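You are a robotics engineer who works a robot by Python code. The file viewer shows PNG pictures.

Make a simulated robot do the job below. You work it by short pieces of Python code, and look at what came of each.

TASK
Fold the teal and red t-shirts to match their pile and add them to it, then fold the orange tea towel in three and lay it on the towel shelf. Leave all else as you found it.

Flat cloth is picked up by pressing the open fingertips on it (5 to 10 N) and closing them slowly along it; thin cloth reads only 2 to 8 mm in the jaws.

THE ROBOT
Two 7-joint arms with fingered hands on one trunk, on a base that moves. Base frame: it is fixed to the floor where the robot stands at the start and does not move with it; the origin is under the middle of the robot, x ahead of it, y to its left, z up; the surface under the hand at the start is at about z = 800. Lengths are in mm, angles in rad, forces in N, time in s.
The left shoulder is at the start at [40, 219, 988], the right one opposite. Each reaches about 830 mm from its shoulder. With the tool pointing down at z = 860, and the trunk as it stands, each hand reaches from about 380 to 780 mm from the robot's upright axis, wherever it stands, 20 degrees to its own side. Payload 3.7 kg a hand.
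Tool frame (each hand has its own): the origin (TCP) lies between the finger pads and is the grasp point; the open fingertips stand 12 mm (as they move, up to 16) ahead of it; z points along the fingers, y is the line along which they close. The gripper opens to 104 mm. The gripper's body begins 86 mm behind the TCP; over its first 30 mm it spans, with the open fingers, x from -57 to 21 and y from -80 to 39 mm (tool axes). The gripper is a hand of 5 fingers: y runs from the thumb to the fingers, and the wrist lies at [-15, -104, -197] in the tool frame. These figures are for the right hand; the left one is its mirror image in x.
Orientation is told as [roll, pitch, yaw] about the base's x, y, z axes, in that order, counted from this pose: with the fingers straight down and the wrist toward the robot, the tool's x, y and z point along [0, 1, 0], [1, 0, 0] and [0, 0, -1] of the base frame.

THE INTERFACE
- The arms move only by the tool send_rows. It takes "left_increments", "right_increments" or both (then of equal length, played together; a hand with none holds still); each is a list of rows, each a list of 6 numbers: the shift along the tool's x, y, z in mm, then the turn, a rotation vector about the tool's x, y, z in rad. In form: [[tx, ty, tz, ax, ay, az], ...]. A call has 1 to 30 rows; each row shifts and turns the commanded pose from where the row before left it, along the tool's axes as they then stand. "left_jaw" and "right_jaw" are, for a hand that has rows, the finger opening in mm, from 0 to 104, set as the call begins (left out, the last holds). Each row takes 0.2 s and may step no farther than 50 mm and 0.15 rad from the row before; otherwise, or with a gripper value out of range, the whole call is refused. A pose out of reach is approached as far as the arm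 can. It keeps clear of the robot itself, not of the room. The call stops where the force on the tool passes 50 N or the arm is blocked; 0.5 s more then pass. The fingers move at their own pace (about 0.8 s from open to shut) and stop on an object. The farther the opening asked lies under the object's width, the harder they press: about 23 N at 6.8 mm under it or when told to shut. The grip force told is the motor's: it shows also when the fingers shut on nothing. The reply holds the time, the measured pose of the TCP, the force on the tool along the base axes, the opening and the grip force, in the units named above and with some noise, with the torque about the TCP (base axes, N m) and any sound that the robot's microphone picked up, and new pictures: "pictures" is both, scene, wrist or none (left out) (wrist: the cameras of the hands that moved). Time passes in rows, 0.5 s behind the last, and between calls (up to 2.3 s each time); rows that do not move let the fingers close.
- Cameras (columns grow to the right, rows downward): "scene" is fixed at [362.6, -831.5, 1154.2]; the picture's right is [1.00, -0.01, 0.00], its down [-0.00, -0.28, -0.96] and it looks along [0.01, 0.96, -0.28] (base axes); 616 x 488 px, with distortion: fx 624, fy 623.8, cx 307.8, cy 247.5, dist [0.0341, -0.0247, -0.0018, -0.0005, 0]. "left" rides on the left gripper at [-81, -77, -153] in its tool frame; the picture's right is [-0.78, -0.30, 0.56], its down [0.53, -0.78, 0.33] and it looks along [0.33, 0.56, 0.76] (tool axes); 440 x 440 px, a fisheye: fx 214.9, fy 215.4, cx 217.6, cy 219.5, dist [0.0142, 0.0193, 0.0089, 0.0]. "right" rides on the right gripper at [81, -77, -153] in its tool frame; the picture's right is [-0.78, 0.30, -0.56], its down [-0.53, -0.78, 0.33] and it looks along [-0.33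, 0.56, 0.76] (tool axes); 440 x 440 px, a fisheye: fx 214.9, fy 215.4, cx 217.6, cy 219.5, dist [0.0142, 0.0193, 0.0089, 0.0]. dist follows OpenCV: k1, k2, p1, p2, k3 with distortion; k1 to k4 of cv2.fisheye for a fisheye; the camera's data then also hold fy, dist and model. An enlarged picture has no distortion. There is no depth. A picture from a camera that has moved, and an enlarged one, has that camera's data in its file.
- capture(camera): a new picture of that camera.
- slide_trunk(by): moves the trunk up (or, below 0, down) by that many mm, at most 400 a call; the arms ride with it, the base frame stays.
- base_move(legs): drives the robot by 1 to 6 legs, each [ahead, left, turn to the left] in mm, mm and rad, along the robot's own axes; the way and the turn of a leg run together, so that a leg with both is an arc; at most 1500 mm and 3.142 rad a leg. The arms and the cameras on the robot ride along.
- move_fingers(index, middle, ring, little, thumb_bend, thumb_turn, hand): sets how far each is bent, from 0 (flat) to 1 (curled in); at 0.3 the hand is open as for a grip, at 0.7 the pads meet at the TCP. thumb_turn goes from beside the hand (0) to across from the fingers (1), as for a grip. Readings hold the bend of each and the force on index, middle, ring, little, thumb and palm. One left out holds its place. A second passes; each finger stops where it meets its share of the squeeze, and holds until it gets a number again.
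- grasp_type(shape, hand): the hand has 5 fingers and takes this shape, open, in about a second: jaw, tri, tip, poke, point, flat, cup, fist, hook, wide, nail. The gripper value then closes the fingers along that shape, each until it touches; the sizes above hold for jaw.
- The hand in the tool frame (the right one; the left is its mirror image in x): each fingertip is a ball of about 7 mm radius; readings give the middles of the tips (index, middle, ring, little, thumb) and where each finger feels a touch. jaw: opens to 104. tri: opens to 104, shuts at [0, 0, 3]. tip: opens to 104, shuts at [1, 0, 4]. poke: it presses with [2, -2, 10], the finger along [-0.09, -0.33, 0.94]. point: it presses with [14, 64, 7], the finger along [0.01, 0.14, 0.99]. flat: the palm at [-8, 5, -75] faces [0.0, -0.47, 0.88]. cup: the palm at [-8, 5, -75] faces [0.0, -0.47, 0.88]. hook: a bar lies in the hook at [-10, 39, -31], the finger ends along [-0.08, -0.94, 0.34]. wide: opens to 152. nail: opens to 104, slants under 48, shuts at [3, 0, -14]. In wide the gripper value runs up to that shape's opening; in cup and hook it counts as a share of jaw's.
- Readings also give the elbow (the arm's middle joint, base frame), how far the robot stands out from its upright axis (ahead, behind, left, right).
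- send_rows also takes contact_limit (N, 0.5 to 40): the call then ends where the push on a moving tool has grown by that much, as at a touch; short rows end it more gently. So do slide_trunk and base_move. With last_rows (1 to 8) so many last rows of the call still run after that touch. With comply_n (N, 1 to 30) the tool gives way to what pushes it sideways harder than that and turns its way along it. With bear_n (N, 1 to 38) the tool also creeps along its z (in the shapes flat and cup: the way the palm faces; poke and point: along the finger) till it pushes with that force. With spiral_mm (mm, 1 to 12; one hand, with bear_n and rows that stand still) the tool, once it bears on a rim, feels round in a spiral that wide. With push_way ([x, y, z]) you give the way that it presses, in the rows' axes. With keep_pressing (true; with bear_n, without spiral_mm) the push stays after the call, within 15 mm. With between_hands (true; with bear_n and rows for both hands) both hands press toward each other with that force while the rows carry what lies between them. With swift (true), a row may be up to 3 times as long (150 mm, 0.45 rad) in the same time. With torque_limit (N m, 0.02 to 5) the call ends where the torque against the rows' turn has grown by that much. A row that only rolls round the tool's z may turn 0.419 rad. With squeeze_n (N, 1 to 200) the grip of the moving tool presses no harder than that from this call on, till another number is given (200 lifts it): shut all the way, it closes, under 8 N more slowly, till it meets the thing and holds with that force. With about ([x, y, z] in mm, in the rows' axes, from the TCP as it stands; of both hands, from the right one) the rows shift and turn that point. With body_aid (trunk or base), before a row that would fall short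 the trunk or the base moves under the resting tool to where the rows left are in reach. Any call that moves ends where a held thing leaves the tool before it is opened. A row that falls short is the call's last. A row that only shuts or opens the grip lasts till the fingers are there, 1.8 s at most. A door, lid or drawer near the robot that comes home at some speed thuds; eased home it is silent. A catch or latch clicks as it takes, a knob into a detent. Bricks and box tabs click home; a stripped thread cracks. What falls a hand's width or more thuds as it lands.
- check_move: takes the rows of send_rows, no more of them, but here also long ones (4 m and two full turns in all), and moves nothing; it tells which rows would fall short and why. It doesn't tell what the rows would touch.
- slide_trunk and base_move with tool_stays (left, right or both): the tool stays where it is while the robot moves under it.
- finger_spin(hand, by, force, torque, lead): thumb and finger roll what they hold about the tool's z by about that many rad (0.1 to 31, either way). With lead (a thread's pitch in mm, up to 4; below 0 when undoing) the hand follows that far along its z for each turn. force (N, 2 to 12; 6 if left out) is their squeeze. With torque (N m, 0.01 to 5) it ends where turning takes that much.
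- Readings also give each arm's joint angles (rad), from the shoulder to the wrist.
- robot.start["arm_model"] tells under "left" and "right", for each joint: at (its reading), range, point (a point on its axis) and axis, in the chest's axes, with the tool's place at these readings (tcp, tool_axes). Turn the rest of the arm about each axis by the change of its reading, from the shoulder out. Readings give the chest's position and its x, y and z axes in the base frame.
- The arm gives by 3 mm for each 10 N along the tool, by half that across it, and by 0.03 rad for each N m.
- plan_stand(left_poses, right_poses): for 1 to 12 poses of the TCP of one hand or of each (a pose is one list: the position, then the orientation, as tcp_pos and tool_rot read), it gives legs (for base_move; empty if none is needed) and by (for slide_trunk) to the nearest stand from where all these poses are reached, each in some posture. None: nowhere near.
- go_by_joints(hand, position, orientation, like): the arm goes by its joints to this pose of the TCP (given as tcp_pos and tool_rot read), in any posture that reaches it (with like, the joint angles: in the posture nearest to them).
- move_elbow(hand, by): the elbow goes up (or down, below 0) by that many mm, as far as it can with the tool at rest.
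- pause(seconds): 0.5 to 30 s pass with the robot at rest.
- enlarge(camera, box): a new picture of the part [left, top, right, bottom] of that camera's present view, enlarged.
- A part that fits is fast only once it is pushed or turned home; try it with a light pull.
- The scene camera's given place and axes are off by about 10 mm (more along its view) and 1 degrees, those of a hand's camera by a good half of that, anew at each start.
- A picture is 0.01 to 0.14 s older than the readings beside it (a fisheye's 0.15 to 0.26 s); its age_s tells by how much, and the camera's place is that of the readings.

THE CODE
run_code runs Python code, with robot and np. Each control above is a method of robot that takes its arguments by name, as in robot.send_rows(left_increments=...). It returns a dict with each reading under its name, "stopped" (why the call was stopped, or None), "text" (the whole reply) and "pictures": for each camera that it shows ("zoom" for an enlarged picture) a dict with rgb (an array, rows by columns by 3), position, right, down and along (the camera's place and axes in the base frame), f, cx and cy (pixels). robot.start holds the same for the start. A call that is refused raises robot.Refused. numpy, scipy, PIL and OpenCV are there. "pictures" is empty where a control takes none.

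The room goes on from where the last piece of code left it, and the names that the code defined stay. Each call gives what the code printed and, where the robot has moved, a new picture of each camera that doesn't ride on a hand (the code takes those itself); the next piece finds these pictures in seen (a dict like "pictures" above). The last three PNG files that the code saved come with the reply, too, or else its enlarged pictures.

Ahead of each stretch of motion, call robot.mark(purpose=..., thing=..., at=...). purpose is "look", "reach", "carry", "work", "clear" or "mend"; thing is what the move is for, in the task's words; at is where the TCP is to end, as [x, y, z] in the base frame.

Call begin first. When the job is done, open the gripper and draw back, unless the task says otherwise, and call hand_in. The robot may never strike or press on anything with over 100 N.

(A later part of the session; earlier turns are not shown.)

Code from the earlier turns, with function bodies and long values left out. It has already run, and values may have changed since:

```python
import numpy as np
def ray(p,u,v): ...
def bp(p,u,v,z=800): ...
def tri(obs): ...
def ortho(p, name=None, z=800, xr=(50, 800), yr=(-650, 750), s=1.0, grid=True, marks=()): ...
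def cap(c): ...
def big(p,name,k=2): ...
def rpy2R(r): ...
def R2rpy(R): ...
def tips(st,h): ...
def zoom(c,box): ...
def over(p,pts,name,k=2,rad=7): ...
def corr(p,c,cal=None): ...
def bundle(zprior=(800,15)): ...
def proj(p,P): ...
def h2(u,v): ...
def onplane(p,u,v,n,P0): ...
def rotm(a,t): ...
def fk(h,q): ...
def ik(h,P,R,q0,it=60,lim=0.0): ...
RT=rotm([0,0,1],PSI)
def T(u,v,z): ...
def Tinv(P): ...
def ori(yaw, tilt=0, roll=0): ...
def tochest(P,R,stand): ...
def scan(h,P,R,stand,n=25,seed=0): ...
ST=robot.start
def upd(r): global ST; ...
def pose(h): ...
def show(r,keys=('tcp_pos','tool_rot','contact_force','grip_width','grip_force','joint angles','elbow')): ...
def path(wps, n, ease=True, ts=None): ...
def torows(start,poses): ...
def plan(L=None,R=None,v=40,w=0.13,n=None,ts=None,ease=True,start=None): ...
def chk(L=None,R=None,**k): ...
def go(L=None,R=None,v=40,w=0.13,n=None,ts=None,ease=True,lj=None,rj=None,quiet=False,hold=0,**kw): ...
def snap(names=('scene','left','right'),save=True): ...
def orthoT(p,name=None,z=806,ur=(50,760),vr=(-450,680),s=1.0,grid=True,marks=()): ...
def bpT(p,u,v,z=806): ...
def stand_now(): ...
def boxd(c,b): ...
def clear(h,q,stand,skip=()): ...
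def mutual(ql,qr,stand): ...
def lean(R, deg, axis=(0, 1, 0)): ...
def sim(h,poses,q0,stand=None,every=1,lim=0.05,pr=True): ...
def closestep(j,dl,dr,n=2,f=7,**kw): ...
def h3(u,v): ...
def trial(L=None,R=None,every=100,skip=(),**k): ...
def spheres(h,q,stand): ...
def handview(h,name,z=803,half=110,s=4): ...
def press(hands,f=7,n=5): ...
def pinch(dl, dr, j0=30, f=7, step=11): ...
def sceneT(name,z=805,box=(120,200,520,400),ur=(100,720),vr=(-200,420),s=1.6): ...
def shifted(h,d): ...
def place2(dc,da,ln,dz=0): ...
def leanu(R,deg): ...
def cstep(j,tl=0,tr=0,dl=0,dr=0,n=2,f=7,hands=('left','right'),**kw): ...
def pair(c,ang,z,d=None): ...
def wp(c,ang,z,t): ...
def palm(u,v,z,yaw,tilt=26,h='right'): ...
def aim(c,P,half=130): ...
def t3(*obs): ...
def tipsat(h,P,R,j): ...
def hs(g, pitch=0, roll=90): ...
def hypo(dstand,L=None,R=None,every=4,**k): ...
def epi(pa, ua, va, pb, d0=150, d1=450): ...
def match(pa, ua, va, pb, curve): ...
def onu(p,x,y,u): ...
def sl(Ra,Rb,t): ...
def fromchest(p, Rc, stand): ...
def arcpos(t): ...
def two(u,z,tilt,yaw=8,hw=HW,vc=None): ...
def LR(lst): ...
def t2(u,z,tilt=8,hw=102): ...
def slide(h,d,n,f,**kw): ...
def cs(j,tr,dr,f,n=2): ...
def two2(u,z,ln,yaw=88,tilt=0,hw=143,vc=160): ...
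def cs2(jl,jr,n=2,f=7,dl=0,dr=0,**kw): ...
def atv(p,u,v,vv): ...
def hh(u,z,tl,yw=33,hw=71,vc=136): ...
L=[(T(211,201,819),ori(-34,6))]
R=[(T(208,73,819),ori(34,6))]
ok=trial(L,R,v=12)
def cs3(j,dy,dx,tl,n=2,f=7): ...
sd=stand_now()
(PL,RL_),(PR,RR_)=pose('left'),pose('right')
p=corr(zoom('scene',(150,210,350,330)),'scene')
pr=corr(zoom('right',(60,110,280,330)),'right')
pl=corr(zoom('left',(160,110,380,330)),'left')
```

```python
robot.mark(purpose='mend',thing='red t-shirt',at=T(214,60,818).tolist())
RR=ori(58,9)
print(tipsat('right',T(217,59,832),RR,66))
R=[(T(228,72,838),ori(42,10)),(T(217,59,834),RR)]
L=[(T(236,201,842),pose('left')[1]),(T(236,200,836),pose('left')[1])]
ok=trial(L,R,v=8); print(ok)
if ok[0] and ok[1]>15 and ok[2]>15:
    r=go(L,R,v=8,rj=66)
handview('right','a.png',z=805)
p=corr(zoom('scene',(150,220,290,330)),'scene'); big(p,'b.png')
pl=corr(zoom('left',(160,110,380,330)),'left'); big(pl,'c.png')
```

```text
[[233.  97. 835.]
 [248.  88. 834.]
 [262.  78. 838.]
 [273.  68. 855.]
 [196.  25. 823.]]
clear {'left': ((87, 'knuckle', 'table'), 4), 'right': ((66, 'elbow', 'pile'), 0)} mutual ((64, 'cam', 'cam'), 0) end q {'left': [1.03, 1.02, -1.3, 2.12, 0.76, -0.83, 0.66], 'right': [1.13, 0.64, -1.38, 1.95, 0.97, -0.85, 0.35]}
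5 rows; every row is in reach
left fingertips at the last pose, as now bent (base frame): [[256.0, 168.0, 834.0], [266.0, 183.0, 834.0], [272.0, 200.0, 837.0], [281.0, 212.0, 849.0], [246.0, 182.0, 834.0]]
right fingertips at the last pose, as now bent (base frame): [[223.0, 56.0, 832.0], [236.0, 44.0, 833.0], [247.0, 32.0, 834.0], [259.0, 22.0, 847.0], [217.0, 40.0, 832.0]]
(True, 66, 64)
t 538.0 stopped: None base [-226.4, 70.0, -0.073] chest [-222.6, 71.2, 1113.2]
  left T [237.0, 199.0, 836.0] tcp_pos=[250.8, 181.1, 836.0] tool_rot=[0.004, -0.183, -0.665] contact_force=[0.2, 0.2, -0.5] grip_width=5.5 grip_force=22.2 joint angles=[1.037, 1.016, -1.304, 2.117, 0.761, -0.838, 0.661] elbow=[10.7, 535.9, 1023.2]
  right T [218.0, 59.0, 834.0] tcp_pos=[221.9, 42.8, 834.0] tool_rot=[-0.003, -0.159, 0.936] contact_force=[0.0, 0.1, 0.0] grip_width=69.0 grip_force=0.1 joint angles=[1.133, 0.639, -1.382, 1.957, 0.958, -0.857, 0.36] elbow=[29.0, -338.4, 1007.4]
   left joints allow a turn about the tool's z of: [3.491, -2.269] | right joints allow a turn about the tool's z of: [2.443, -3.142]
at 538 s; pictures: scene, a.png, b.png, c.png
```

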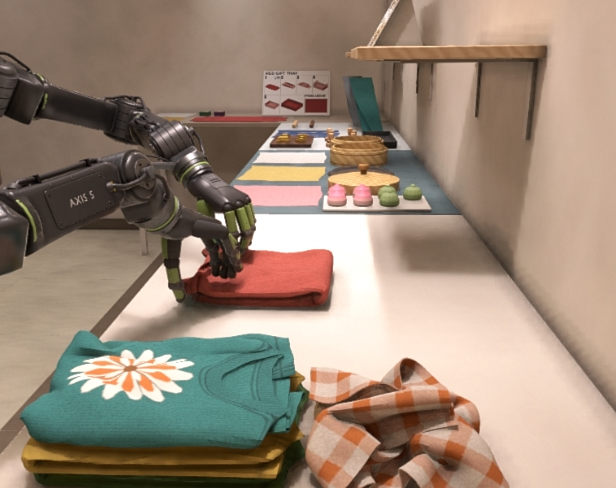

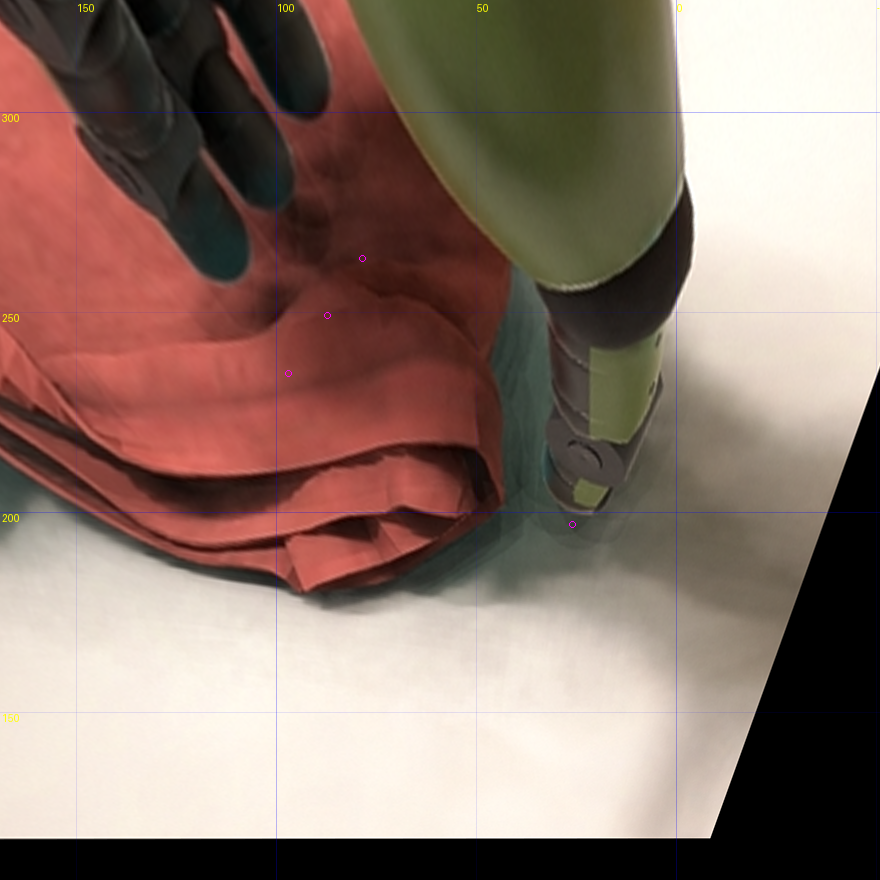

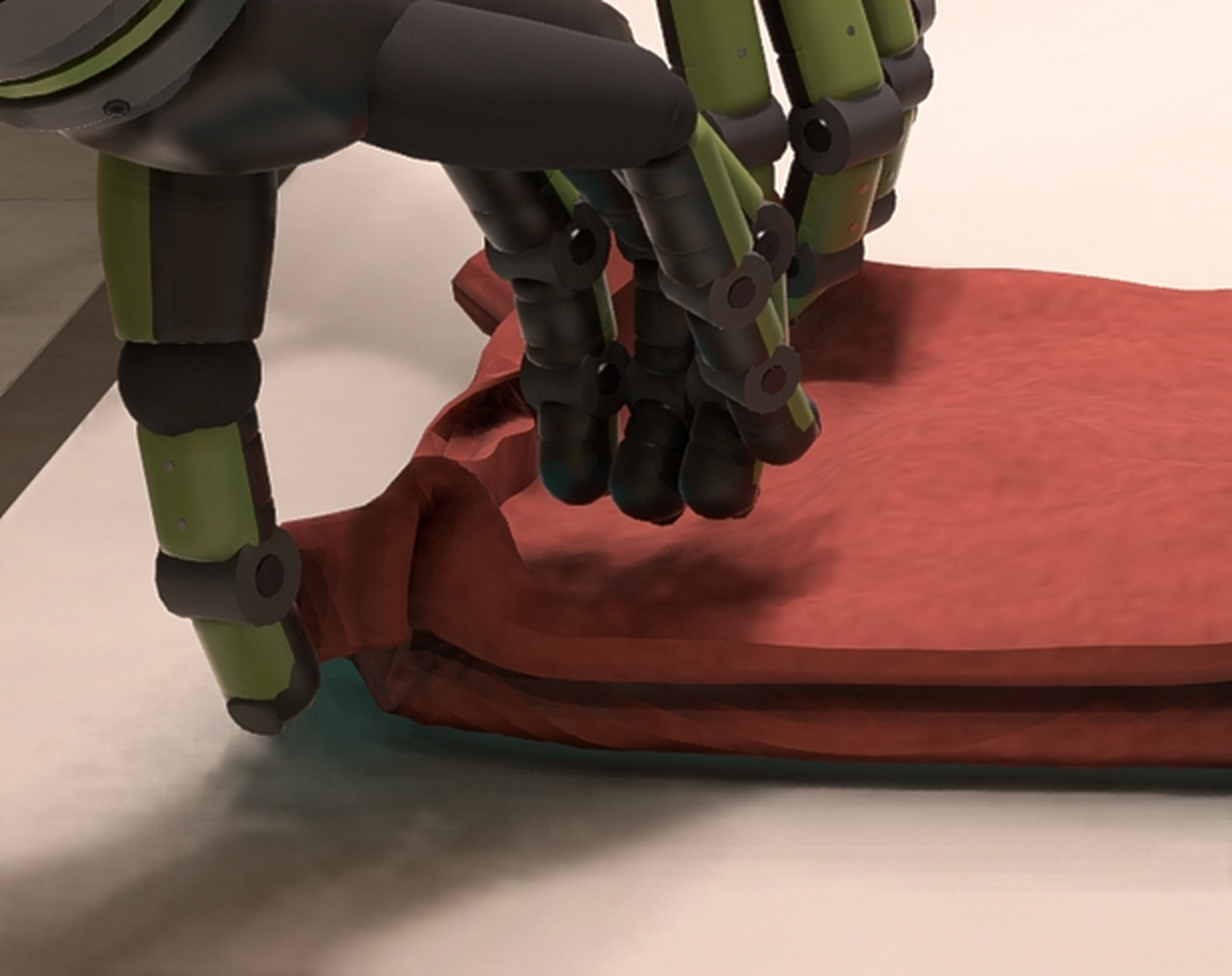

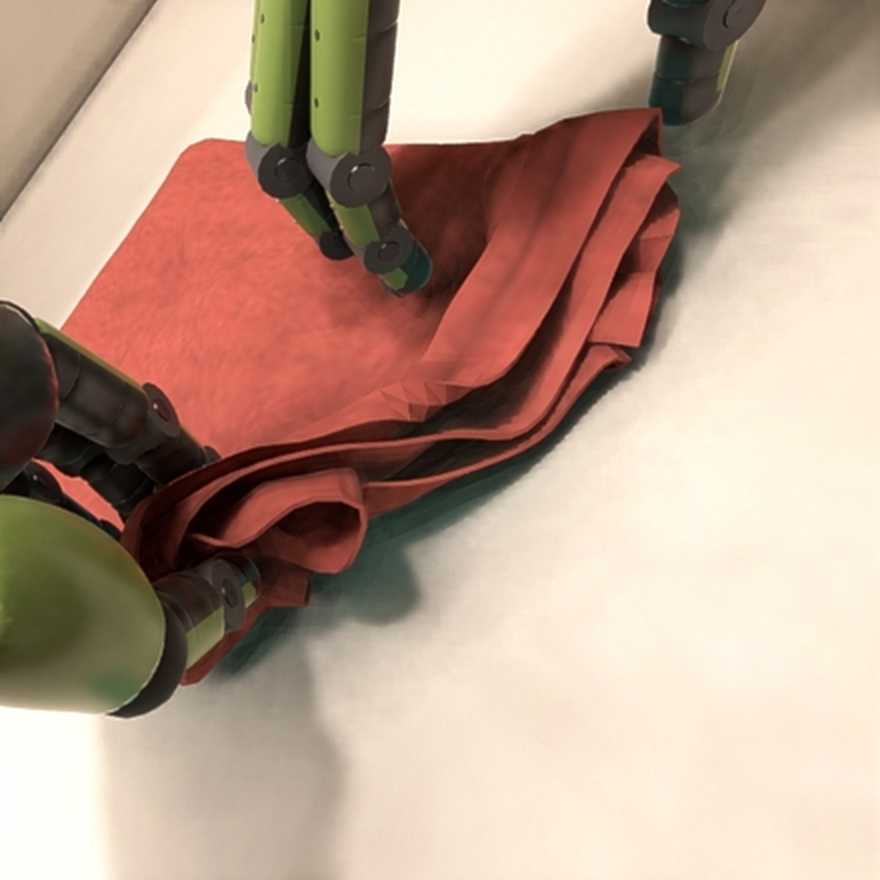

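```python
go(None,[(T(224,61,820),ori(58,9))],v=10,quiet=True)
cstep(66,n=3,f=8,hands=('right',),squeeze_n=22)
for j,d,t in [(58,3.5,0.3),(50,3.5,0.5),(42,3.5,0.8),(34,3,1),(26,2,1.2),(18,1,1),(10,0,0)]:
    cstep(j,tr=t,dr=d,n=2,f=8,hands=('right',))
cstep(0,n=2,f=8,hands=('right',))
p=corr(zoom('scene',(150,220,290,330)),'scene'); big(p,'a.png')
(PL,RL_),(PR,RR_)=pose('left'),pose('right'); print(Tinv(PR))
go([(T(238,201,858),RL_)],[(T(Tinv(PR)[0]+3,Tinv(PR)[1]-3,858),RR_)],v=12)
p=corr(zoom('scene',(150,200,350,330)),'scene'); big(p,'b.png')
pl=corr(zoom('left',(160,110,380,330)),'left'); big(pl,'c.png')
```

```text
66 [('r', 6.9, [-0.22, 0.13], 65.3, 0.0, [811.6, 812.5, 801.5])] None
58 [('r', 3.9, [-0.06, 0.03], 49.5, 0.1, [809.6, 810.2, 801.9])] None
50 [('r', 6.3, [-0.05, 0.04], 45.5, 0.0, [810.7, 810.2, 802.4])] None
42 [('r', 3.1, [0.04, -0.05], 30.8, 3.1, [806.8, 806.9, 801.6])] None
34 [('r', 7.7, [-0.09, 0.06], 33.8, 0.0, [809.2, 809.4, 802.8])] None
26 [('r', 5.0, [0.06, -0.09], 21.3, 6.6, [808.0, 808.2, 806.8])] None
18 [('r', 9.2, [-0.04, -0.07], 17.5, 1.4, [808.6, 808.0, 803.2])] None
10 [('r', 8.6, [0.04, -0.17], 11.7, 12.4, [806.6, 807.7, 803.9])] None
0 [('r', 9.3, [0.04, -0.16], 8.3, 22.0, [807.2, 807.0, 805.4])] None
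[233.01696534  78.58462867 814.8       ]
t 549.8 stopped: None base [-226.5, 70.0, -0.073] chest [-222.6, 71.9, 1112.7]
  left T [237.0, 201.0, 856.0] tcp_pos=[251.0, 182.6, 856.3] tool_rot=[0.003, -0.183, -0.665] contact_force=[-0.4, -1.2, -1.0] grip_width=5.4 grip_force=22.7 joint angles=[1.08, 1.028, -1.281, 2.136, 0.829, -0.874, 0.641] elbow=[9.9, 538.2, 1033.9]
  right T [235.0, 74.0, 852.0] tcp_pos=[240.1, 56.8, 851.7] tool_rot=[0.005, -0.238, 0.937] contact_force=[-1.4, 0.9, 0.3] grip_width=5.7 grip_force=22.1 joint angles=[1.129, 0.614, -1.344, 1.913, 0.972, -0.798, 0.328] elbow=[33.6, -335.5, 1007.3]
   left joints allow a turn about the tool's z of: [3.491, -2.269] | right joints allow a turn about the tool's z of: [1.571, -3.142]
at 550 s; pictures: scene, a.png, b.png, c.png
```

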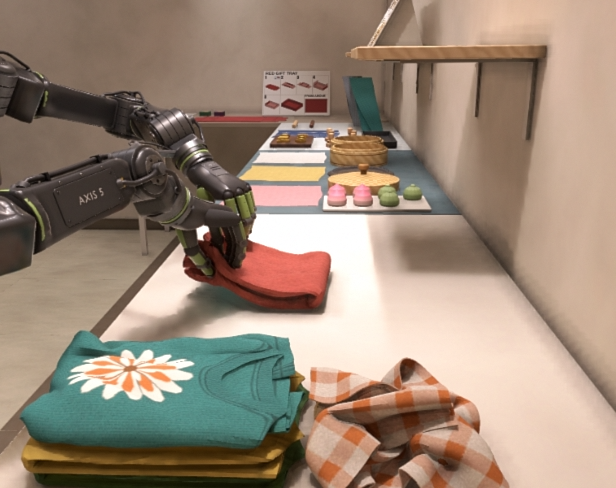

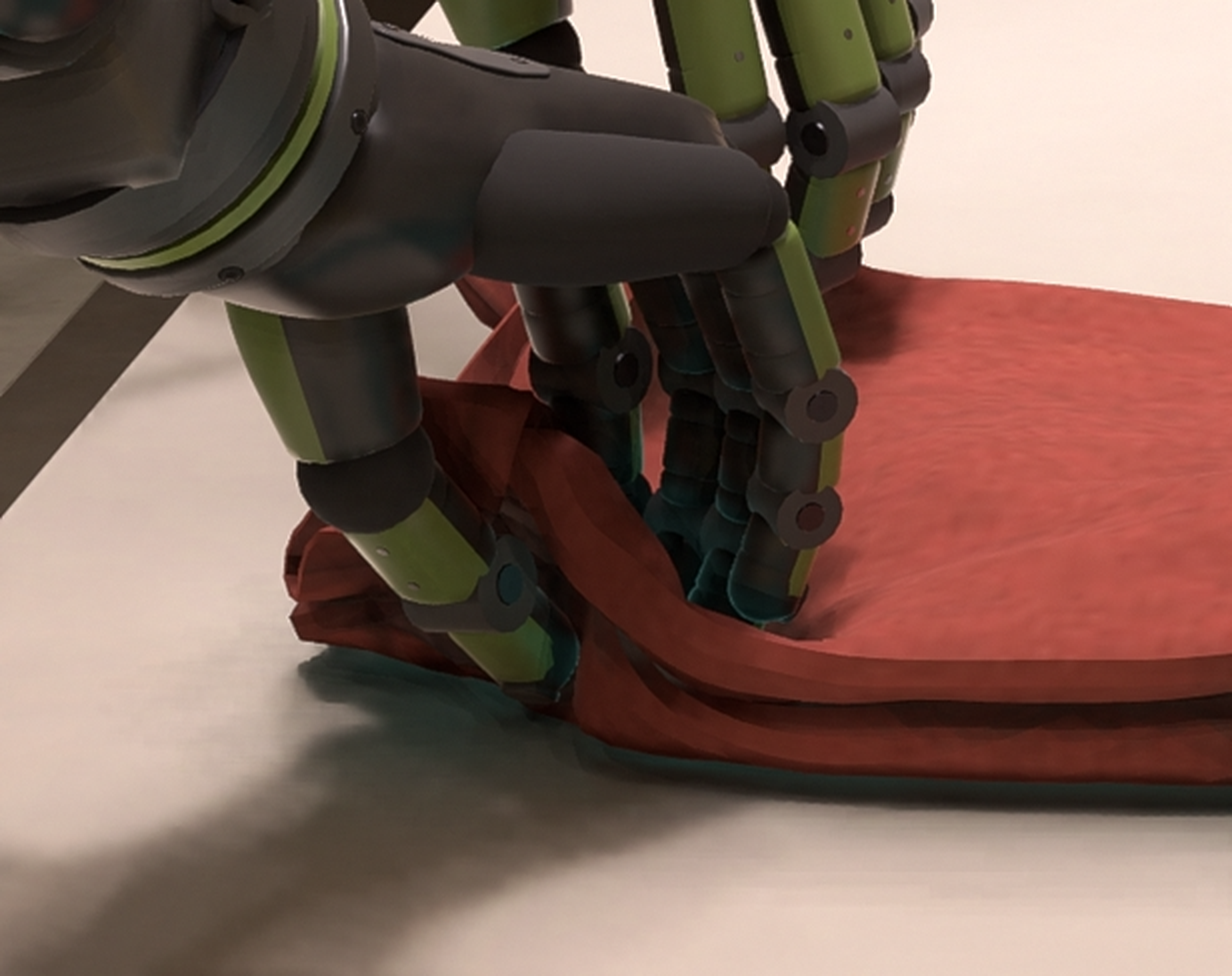

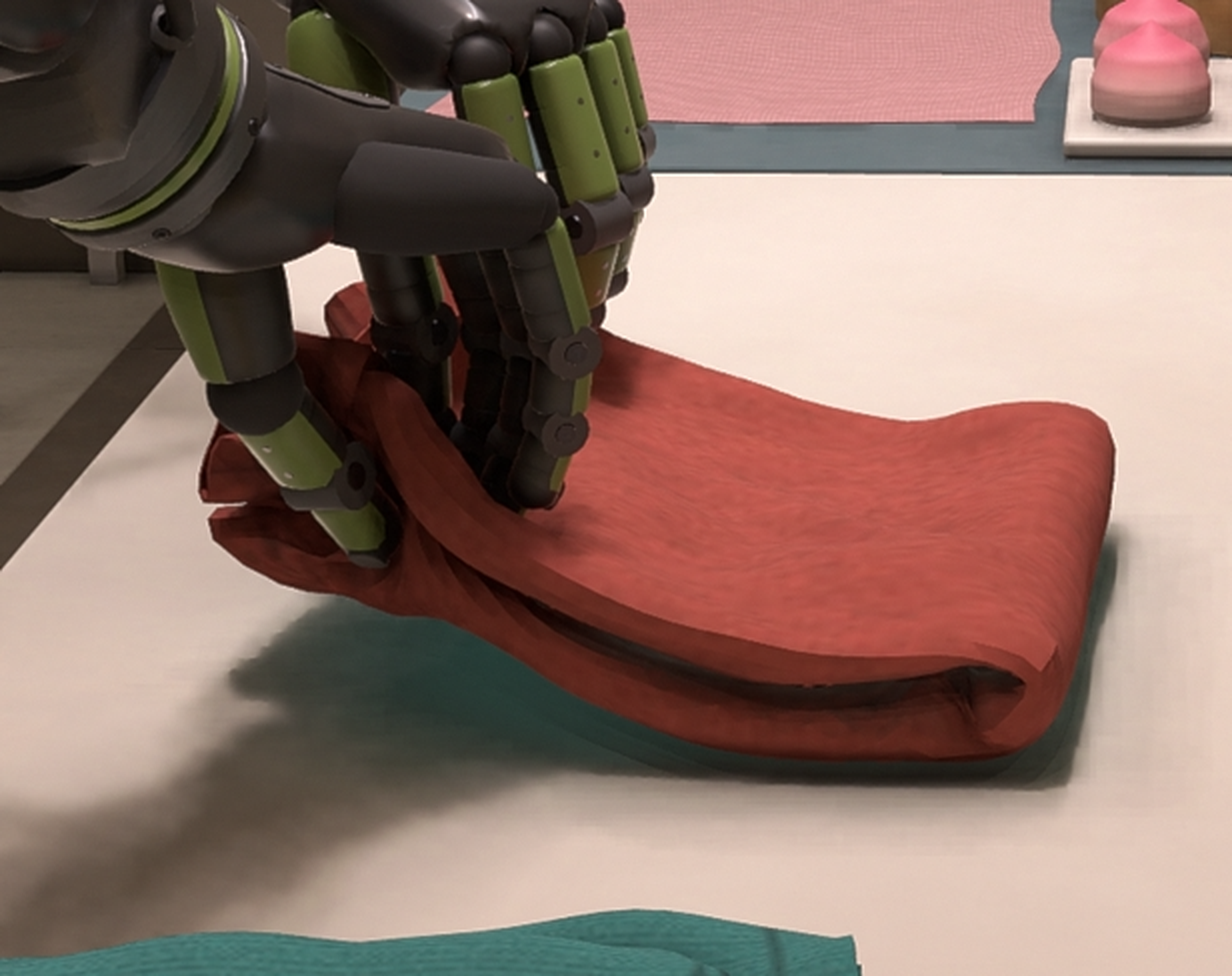

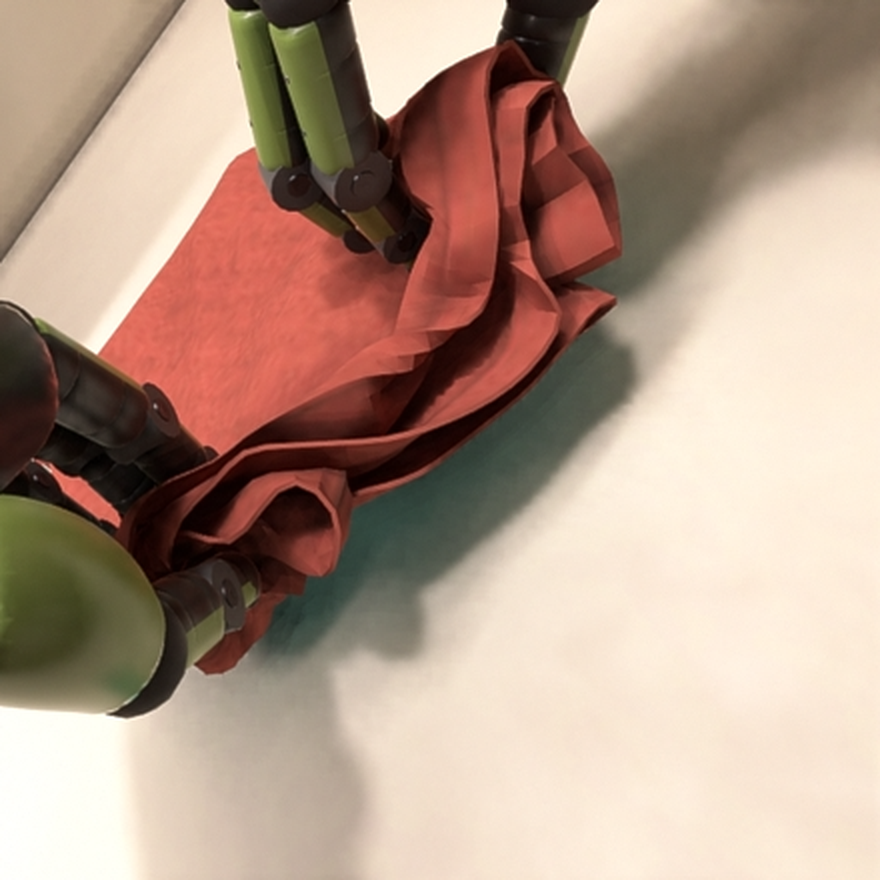

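```python
robot.mark(purpose='carry',thing='red t-shirt',at=T(350,-336,905).tolist())
def pk(u,z,vc,tl,yl=34,yr=46,hw=65,du=0): return (T(u+du,vc+hw,z),ori(-yl,tl)),(T(u-du,vc-hw,z),ori(yr,tl))
L,R=LR([pk(275,950,137,12,yr=52),pk(280,1050,125,18),pk(250,1105,60,22)])
ok=trial(L,R,v=30); print(ok)
if ok[0] and ok[1]>15 and ok[2]>15:
    r=go(L,R,v=30,hold=1)
S=snap()
```

```text
clear {'left': ((112, 'knuckle', 'table'), 0), 'right': ((90, 'elbow', 'pile'), 0)} mutual ((59, 'fingers', 'fingers'), 0) end q {'left': [1.58, 0.8, -1.08, 2.11, 1.15, -1.21, 0.75], 'right': [1.52, 0.8, -1.02, 2.02, 1.34, -1.1, 0.46]}
14 rows; every row is in reach
left fingertips at the last pose, as now bent (base frame): [[265.0, 93.0, 1106.0], [273.0, 108.0, 1106.0], [279.0, 125.0, 1107.0], [287.0, 138.0, 1119.0], [254.0, 107.0, 1103.0]]
right fingertips at the last pose, as now bent (base frame): [[255.0, -10.0, 1107.0], [265.0, -23.0, 1106.0], [272.0, -38.0, 1109.0], [279.0, -53.0, 1120.0], [245.0, -26.0, 1101.0]]
(True, 90, 59)
t 553.4 stopped: None base [-226.4, 70.0, -0.073] chest [-222.4, 71.4, 1112.5]
  left T [249.0, 124.0, 1106.0] tcp_pos=[257.5, 105.1, 1105.6] tool_rot=[0.004, -0.385, -0.669] contact_force=[-0.5, -1.5, 0.0] grip_width=4.7 grip_force=22.0 joint angles=[1.59, 0.794, -1.087, 2.11, 1.154, -1.213, 0.756] elbow=[79.0, 484.2, 1129.9]
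  right T [251.0, -5.0, 1106.0] tcp_pos=[249.8, -23.3, 1105.6] tool_rot=[-0.005, -0.378, 0.734] contact_force=[0.5, 1.7, -1.1] grip_width=5.2 grip_force=22.1 joint angles=[1.515, 0.794, -1.009, 2.023, 1.333, -1.122, 0.456] elbow=[19.8, -383.2, 1112.9]
   left joints allow a turn about the tool's z of: [3.491, -2.967] | right joints allow a turn about the tool's z of: [2.618, -3.142]
at 554 s; pictures: scene, scene.png, left.png, right.png
```

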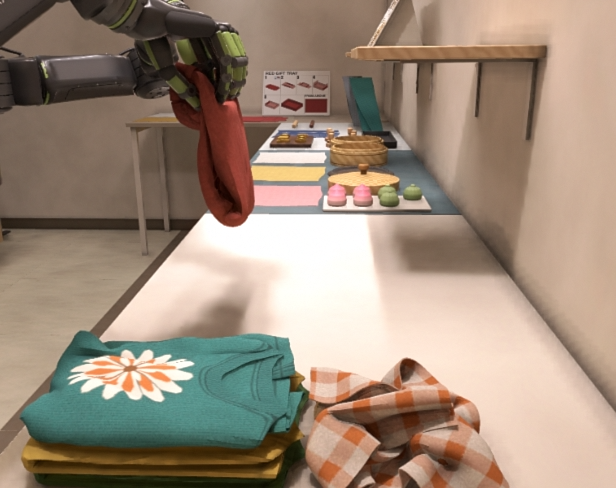

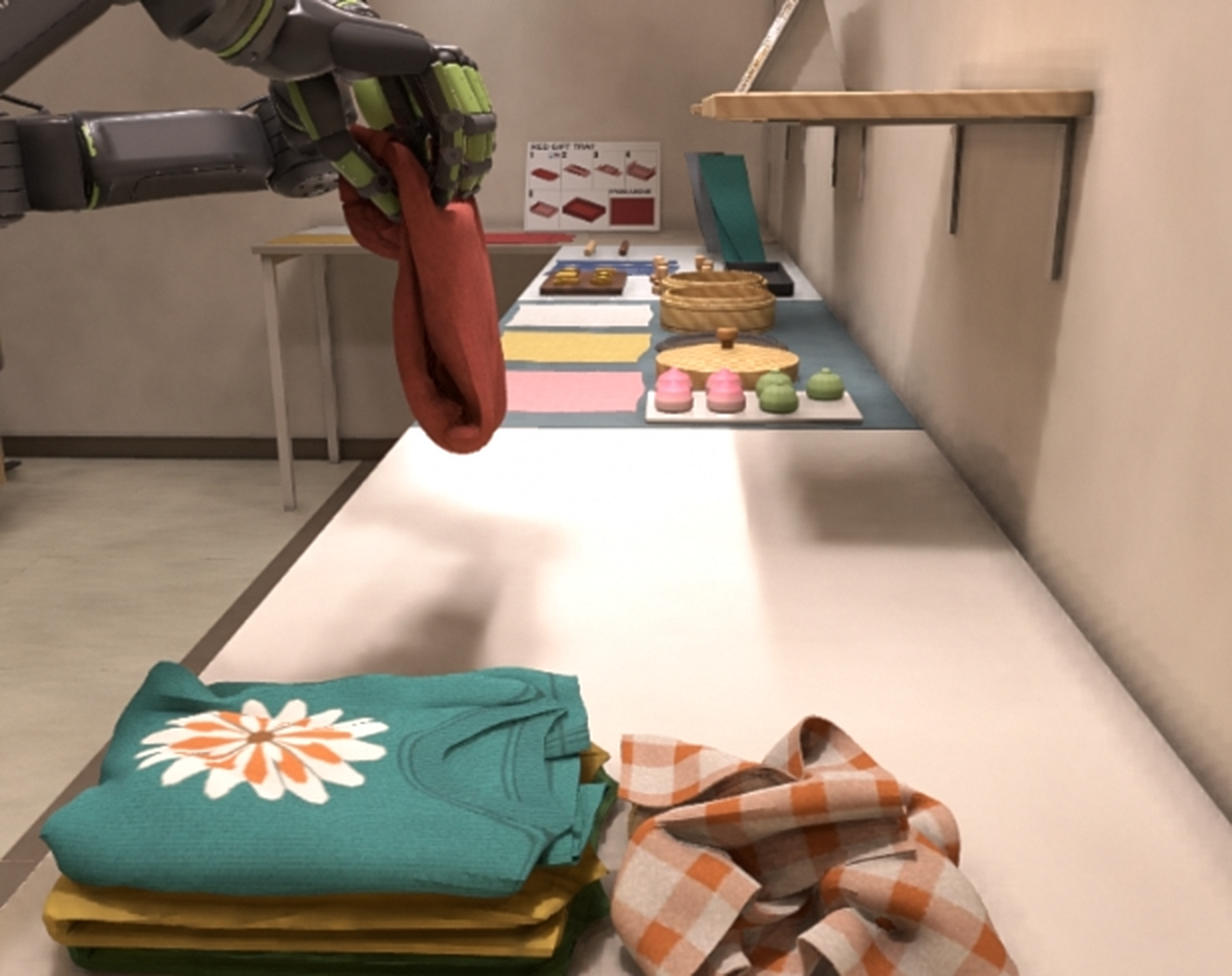

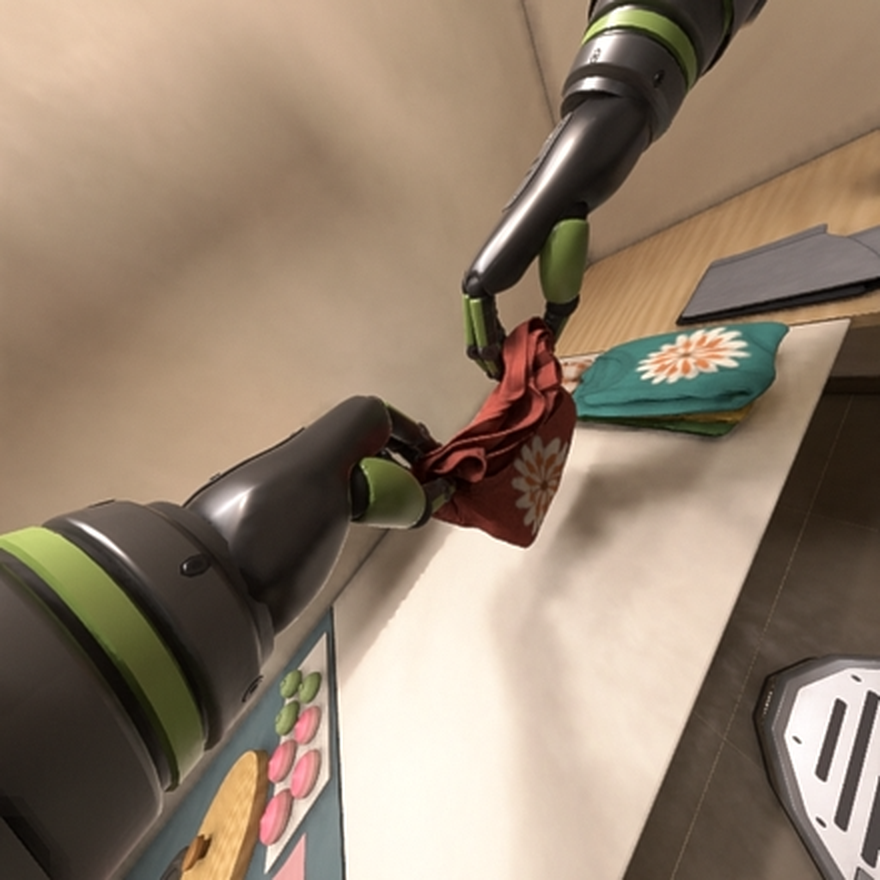

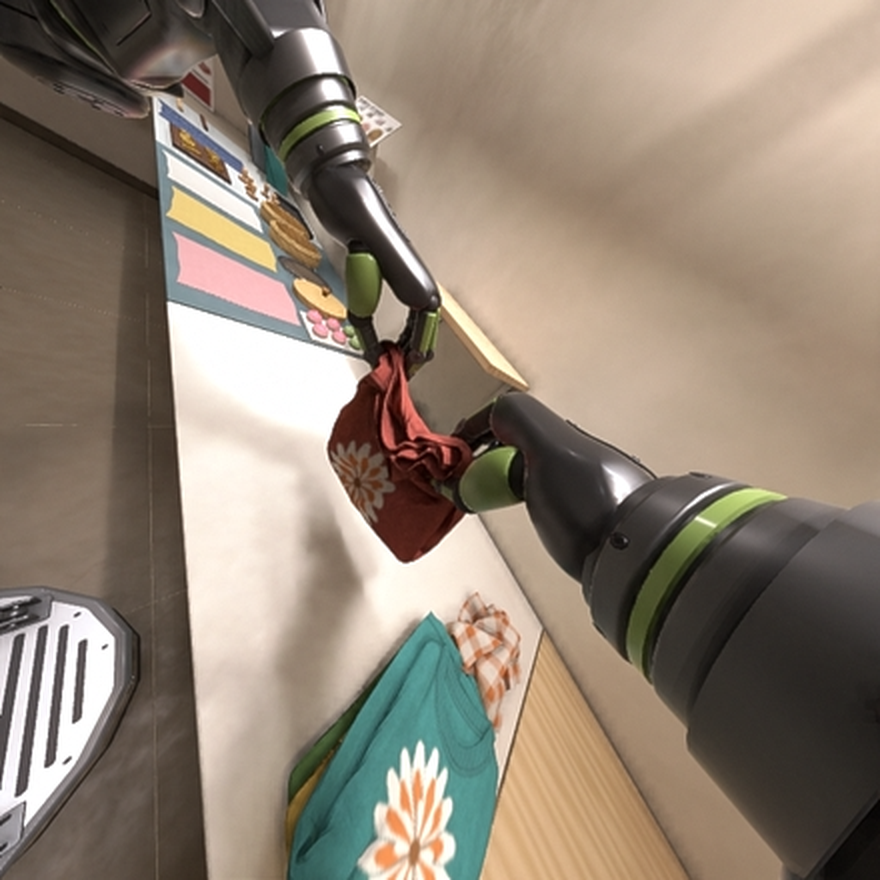

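```python
print(atv(S['scene'],470,452,-35))
r=upd(robot.base_move(legs=[[0,-108,0]])); print(r['stopped'],stand_now())
L,R=LR([pk(190,1108,-190,18),pk(150,1102,-276,14)])
ok=trial(L,R,v=30); print(ok)
if ok[0] and ok[1]>15 and ok[2]>15:
    r=go(L,R,v=30,hold=2)
S=snap()
```

```text
[288.4 -35.  948.8]
None (np.float64(-227.42671256498747), np.float64(-55.306332475427986), np.float64(0.18199965457115586), np.float64(1114.1))
clear {'left': ((192, 'fingers', 'shelf'), 0), 'right': ((214, 'elbow', 'grey'), 0)} mutual ((69, 'fingers', 'fingers'), 9) end q {'left': [1.8, 0.03, -1.24, 1.89, 1.04, -1.55, 1.24], 'right': [1.37, 1.54, -0.8, 2.08, 2.03, -1.19, -0.18]}
11 rows; every row is in reach
left fingertips at the last pose, as now bent (base frame): [[140.0, -233.0, 1101.0], [149.0, -219.0, 1101.0], [155.0, -202.0, 1103.0], [164.0, -189.0, 1115.0], [129.0, -219.0, 1100.0]]
right fingertips at the last pose, as now bent (base frame): [[131.0, -339.0, 1101.0], [140.0, -350.0, 1100.0], [148.0, -366.0, 1104.0], [156.0, -381.0, 1116.0], [120.0, -355.0, 1099.0]]
(True, 192, 69)
t 558.4 stopped: None base [-235.6, -41.0, -0.071] chest [-231.8, -39.7, 1113.0]
  left T [150.0, -212.0, 1102.0] tcp_pos=[133.6, -222.3, 1102.3] tool_rot=[0.0, -0.249, -0.666] contact_force=[-0.6, -1.8, -0.9] grip_width=4.6 grip_force=22.0 joint angles=[1.801, 0.031, -1.232, 1.895, 1.042, -1.553, 1.244] elbow=[129.4, 148.2, 1192.4]
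  right T [149.0, -340.0, 1102.0] tcp_pos=[123.2, -349.8, 1102.2] tool_rot=[0.002, -0.251, 0.726] contact_force=[-0.3, 2.4, -0.5] grip_width=5.2 grip_force=22.3 joint angles=[1.346, 1.534, -0.757, 2.082, 2.023, -1.197, -0.162] elbow=[-200.9, -580.6, 1122.9]
   left joints allow a turn about the tool's z of: [2.618, -1.396] | right joints allow a turn about the tool's z of: [3.142, -2.793]
at 559 s; pictures: scene, scene.png, left.png, right.png
```

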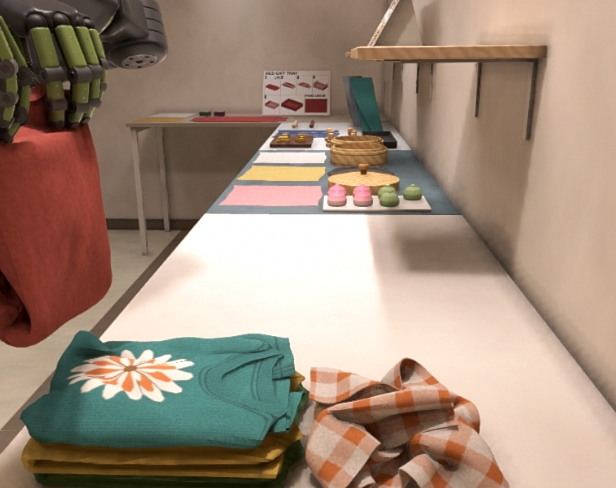

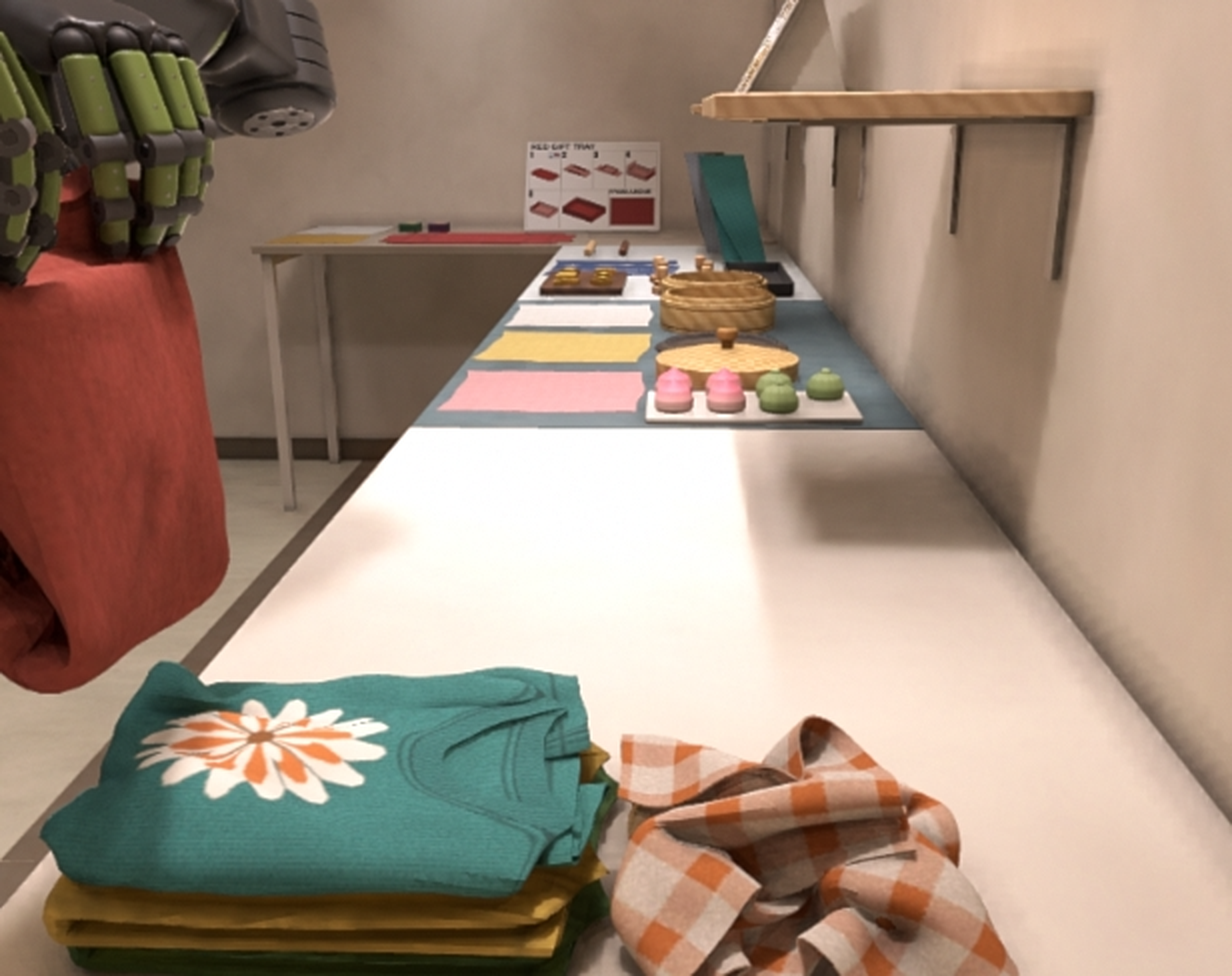

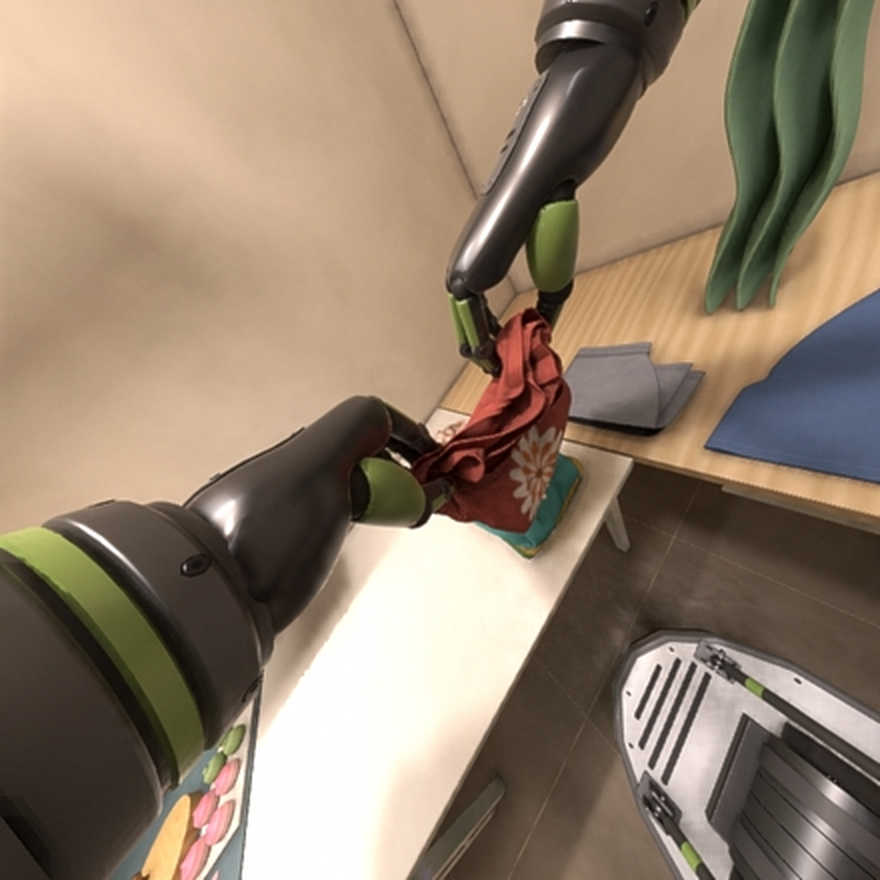

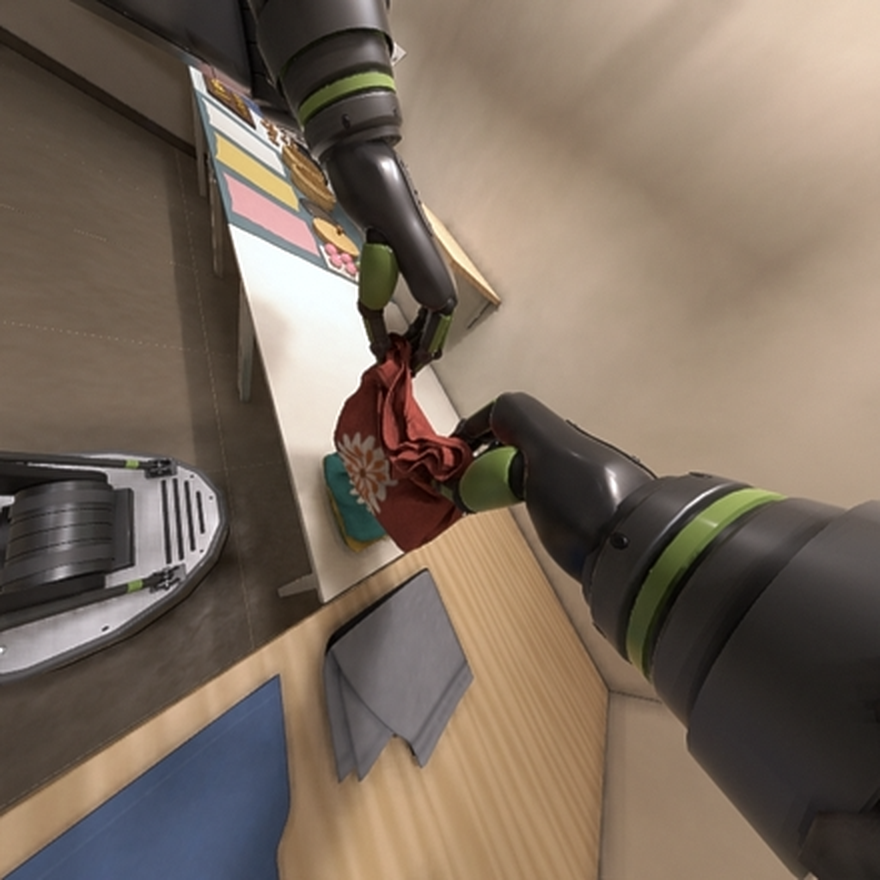

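```python
p=S['scene']
print('bottom near',atv(p,45,692,-372),'far',atv(p,205,602,-180))
print('teal near corner',atv(p,42,830,-366),'top',atv(p,100,790,-355),'far corner',atv(p,160,662,-170),atv(p,300,675,-170), 'yellow',atv(p,45,915,-378))
print(t3((S['scene'],45,690),(S['right'],405,548)), t3((S['scene'],215,595),(S['left'],527,531)))
```

```text
bottom near [ 172.3 -372.   939.1] far [ 162.1 -180.   900.5]
teal near corner [ 158.9 -366.   872.8] top [ 180.  -355.   885.5] far corner [ 128.3 -170.   859.2] [ 208.4 -170.   852.3] yellow [ 161.6 -378.   840.2]
(array([ 184. , -397.6,  950.8]), [[-3.0, 2.0], [0.0, -1.0]]) (array([ 164.3, -210.6,  908.6]), [[-14.0, 7.0], [-6.0, -1.0]])
at 559 s; pictures: none, as the robot has not moved
```

```python
pl=corr(zoom('left',(190,150,310,290)),'left'); big(pl,'a.png')
pr=corr(zoom('right',(145,160,255,290)),'right'); big(pr,'b.png')
ps=corr(zoom('scene',(0,100,200,400)),'scene'); big(ps,'c.png')
```

```text
at 559 s; pictures: a.png, b.png, c.png
```

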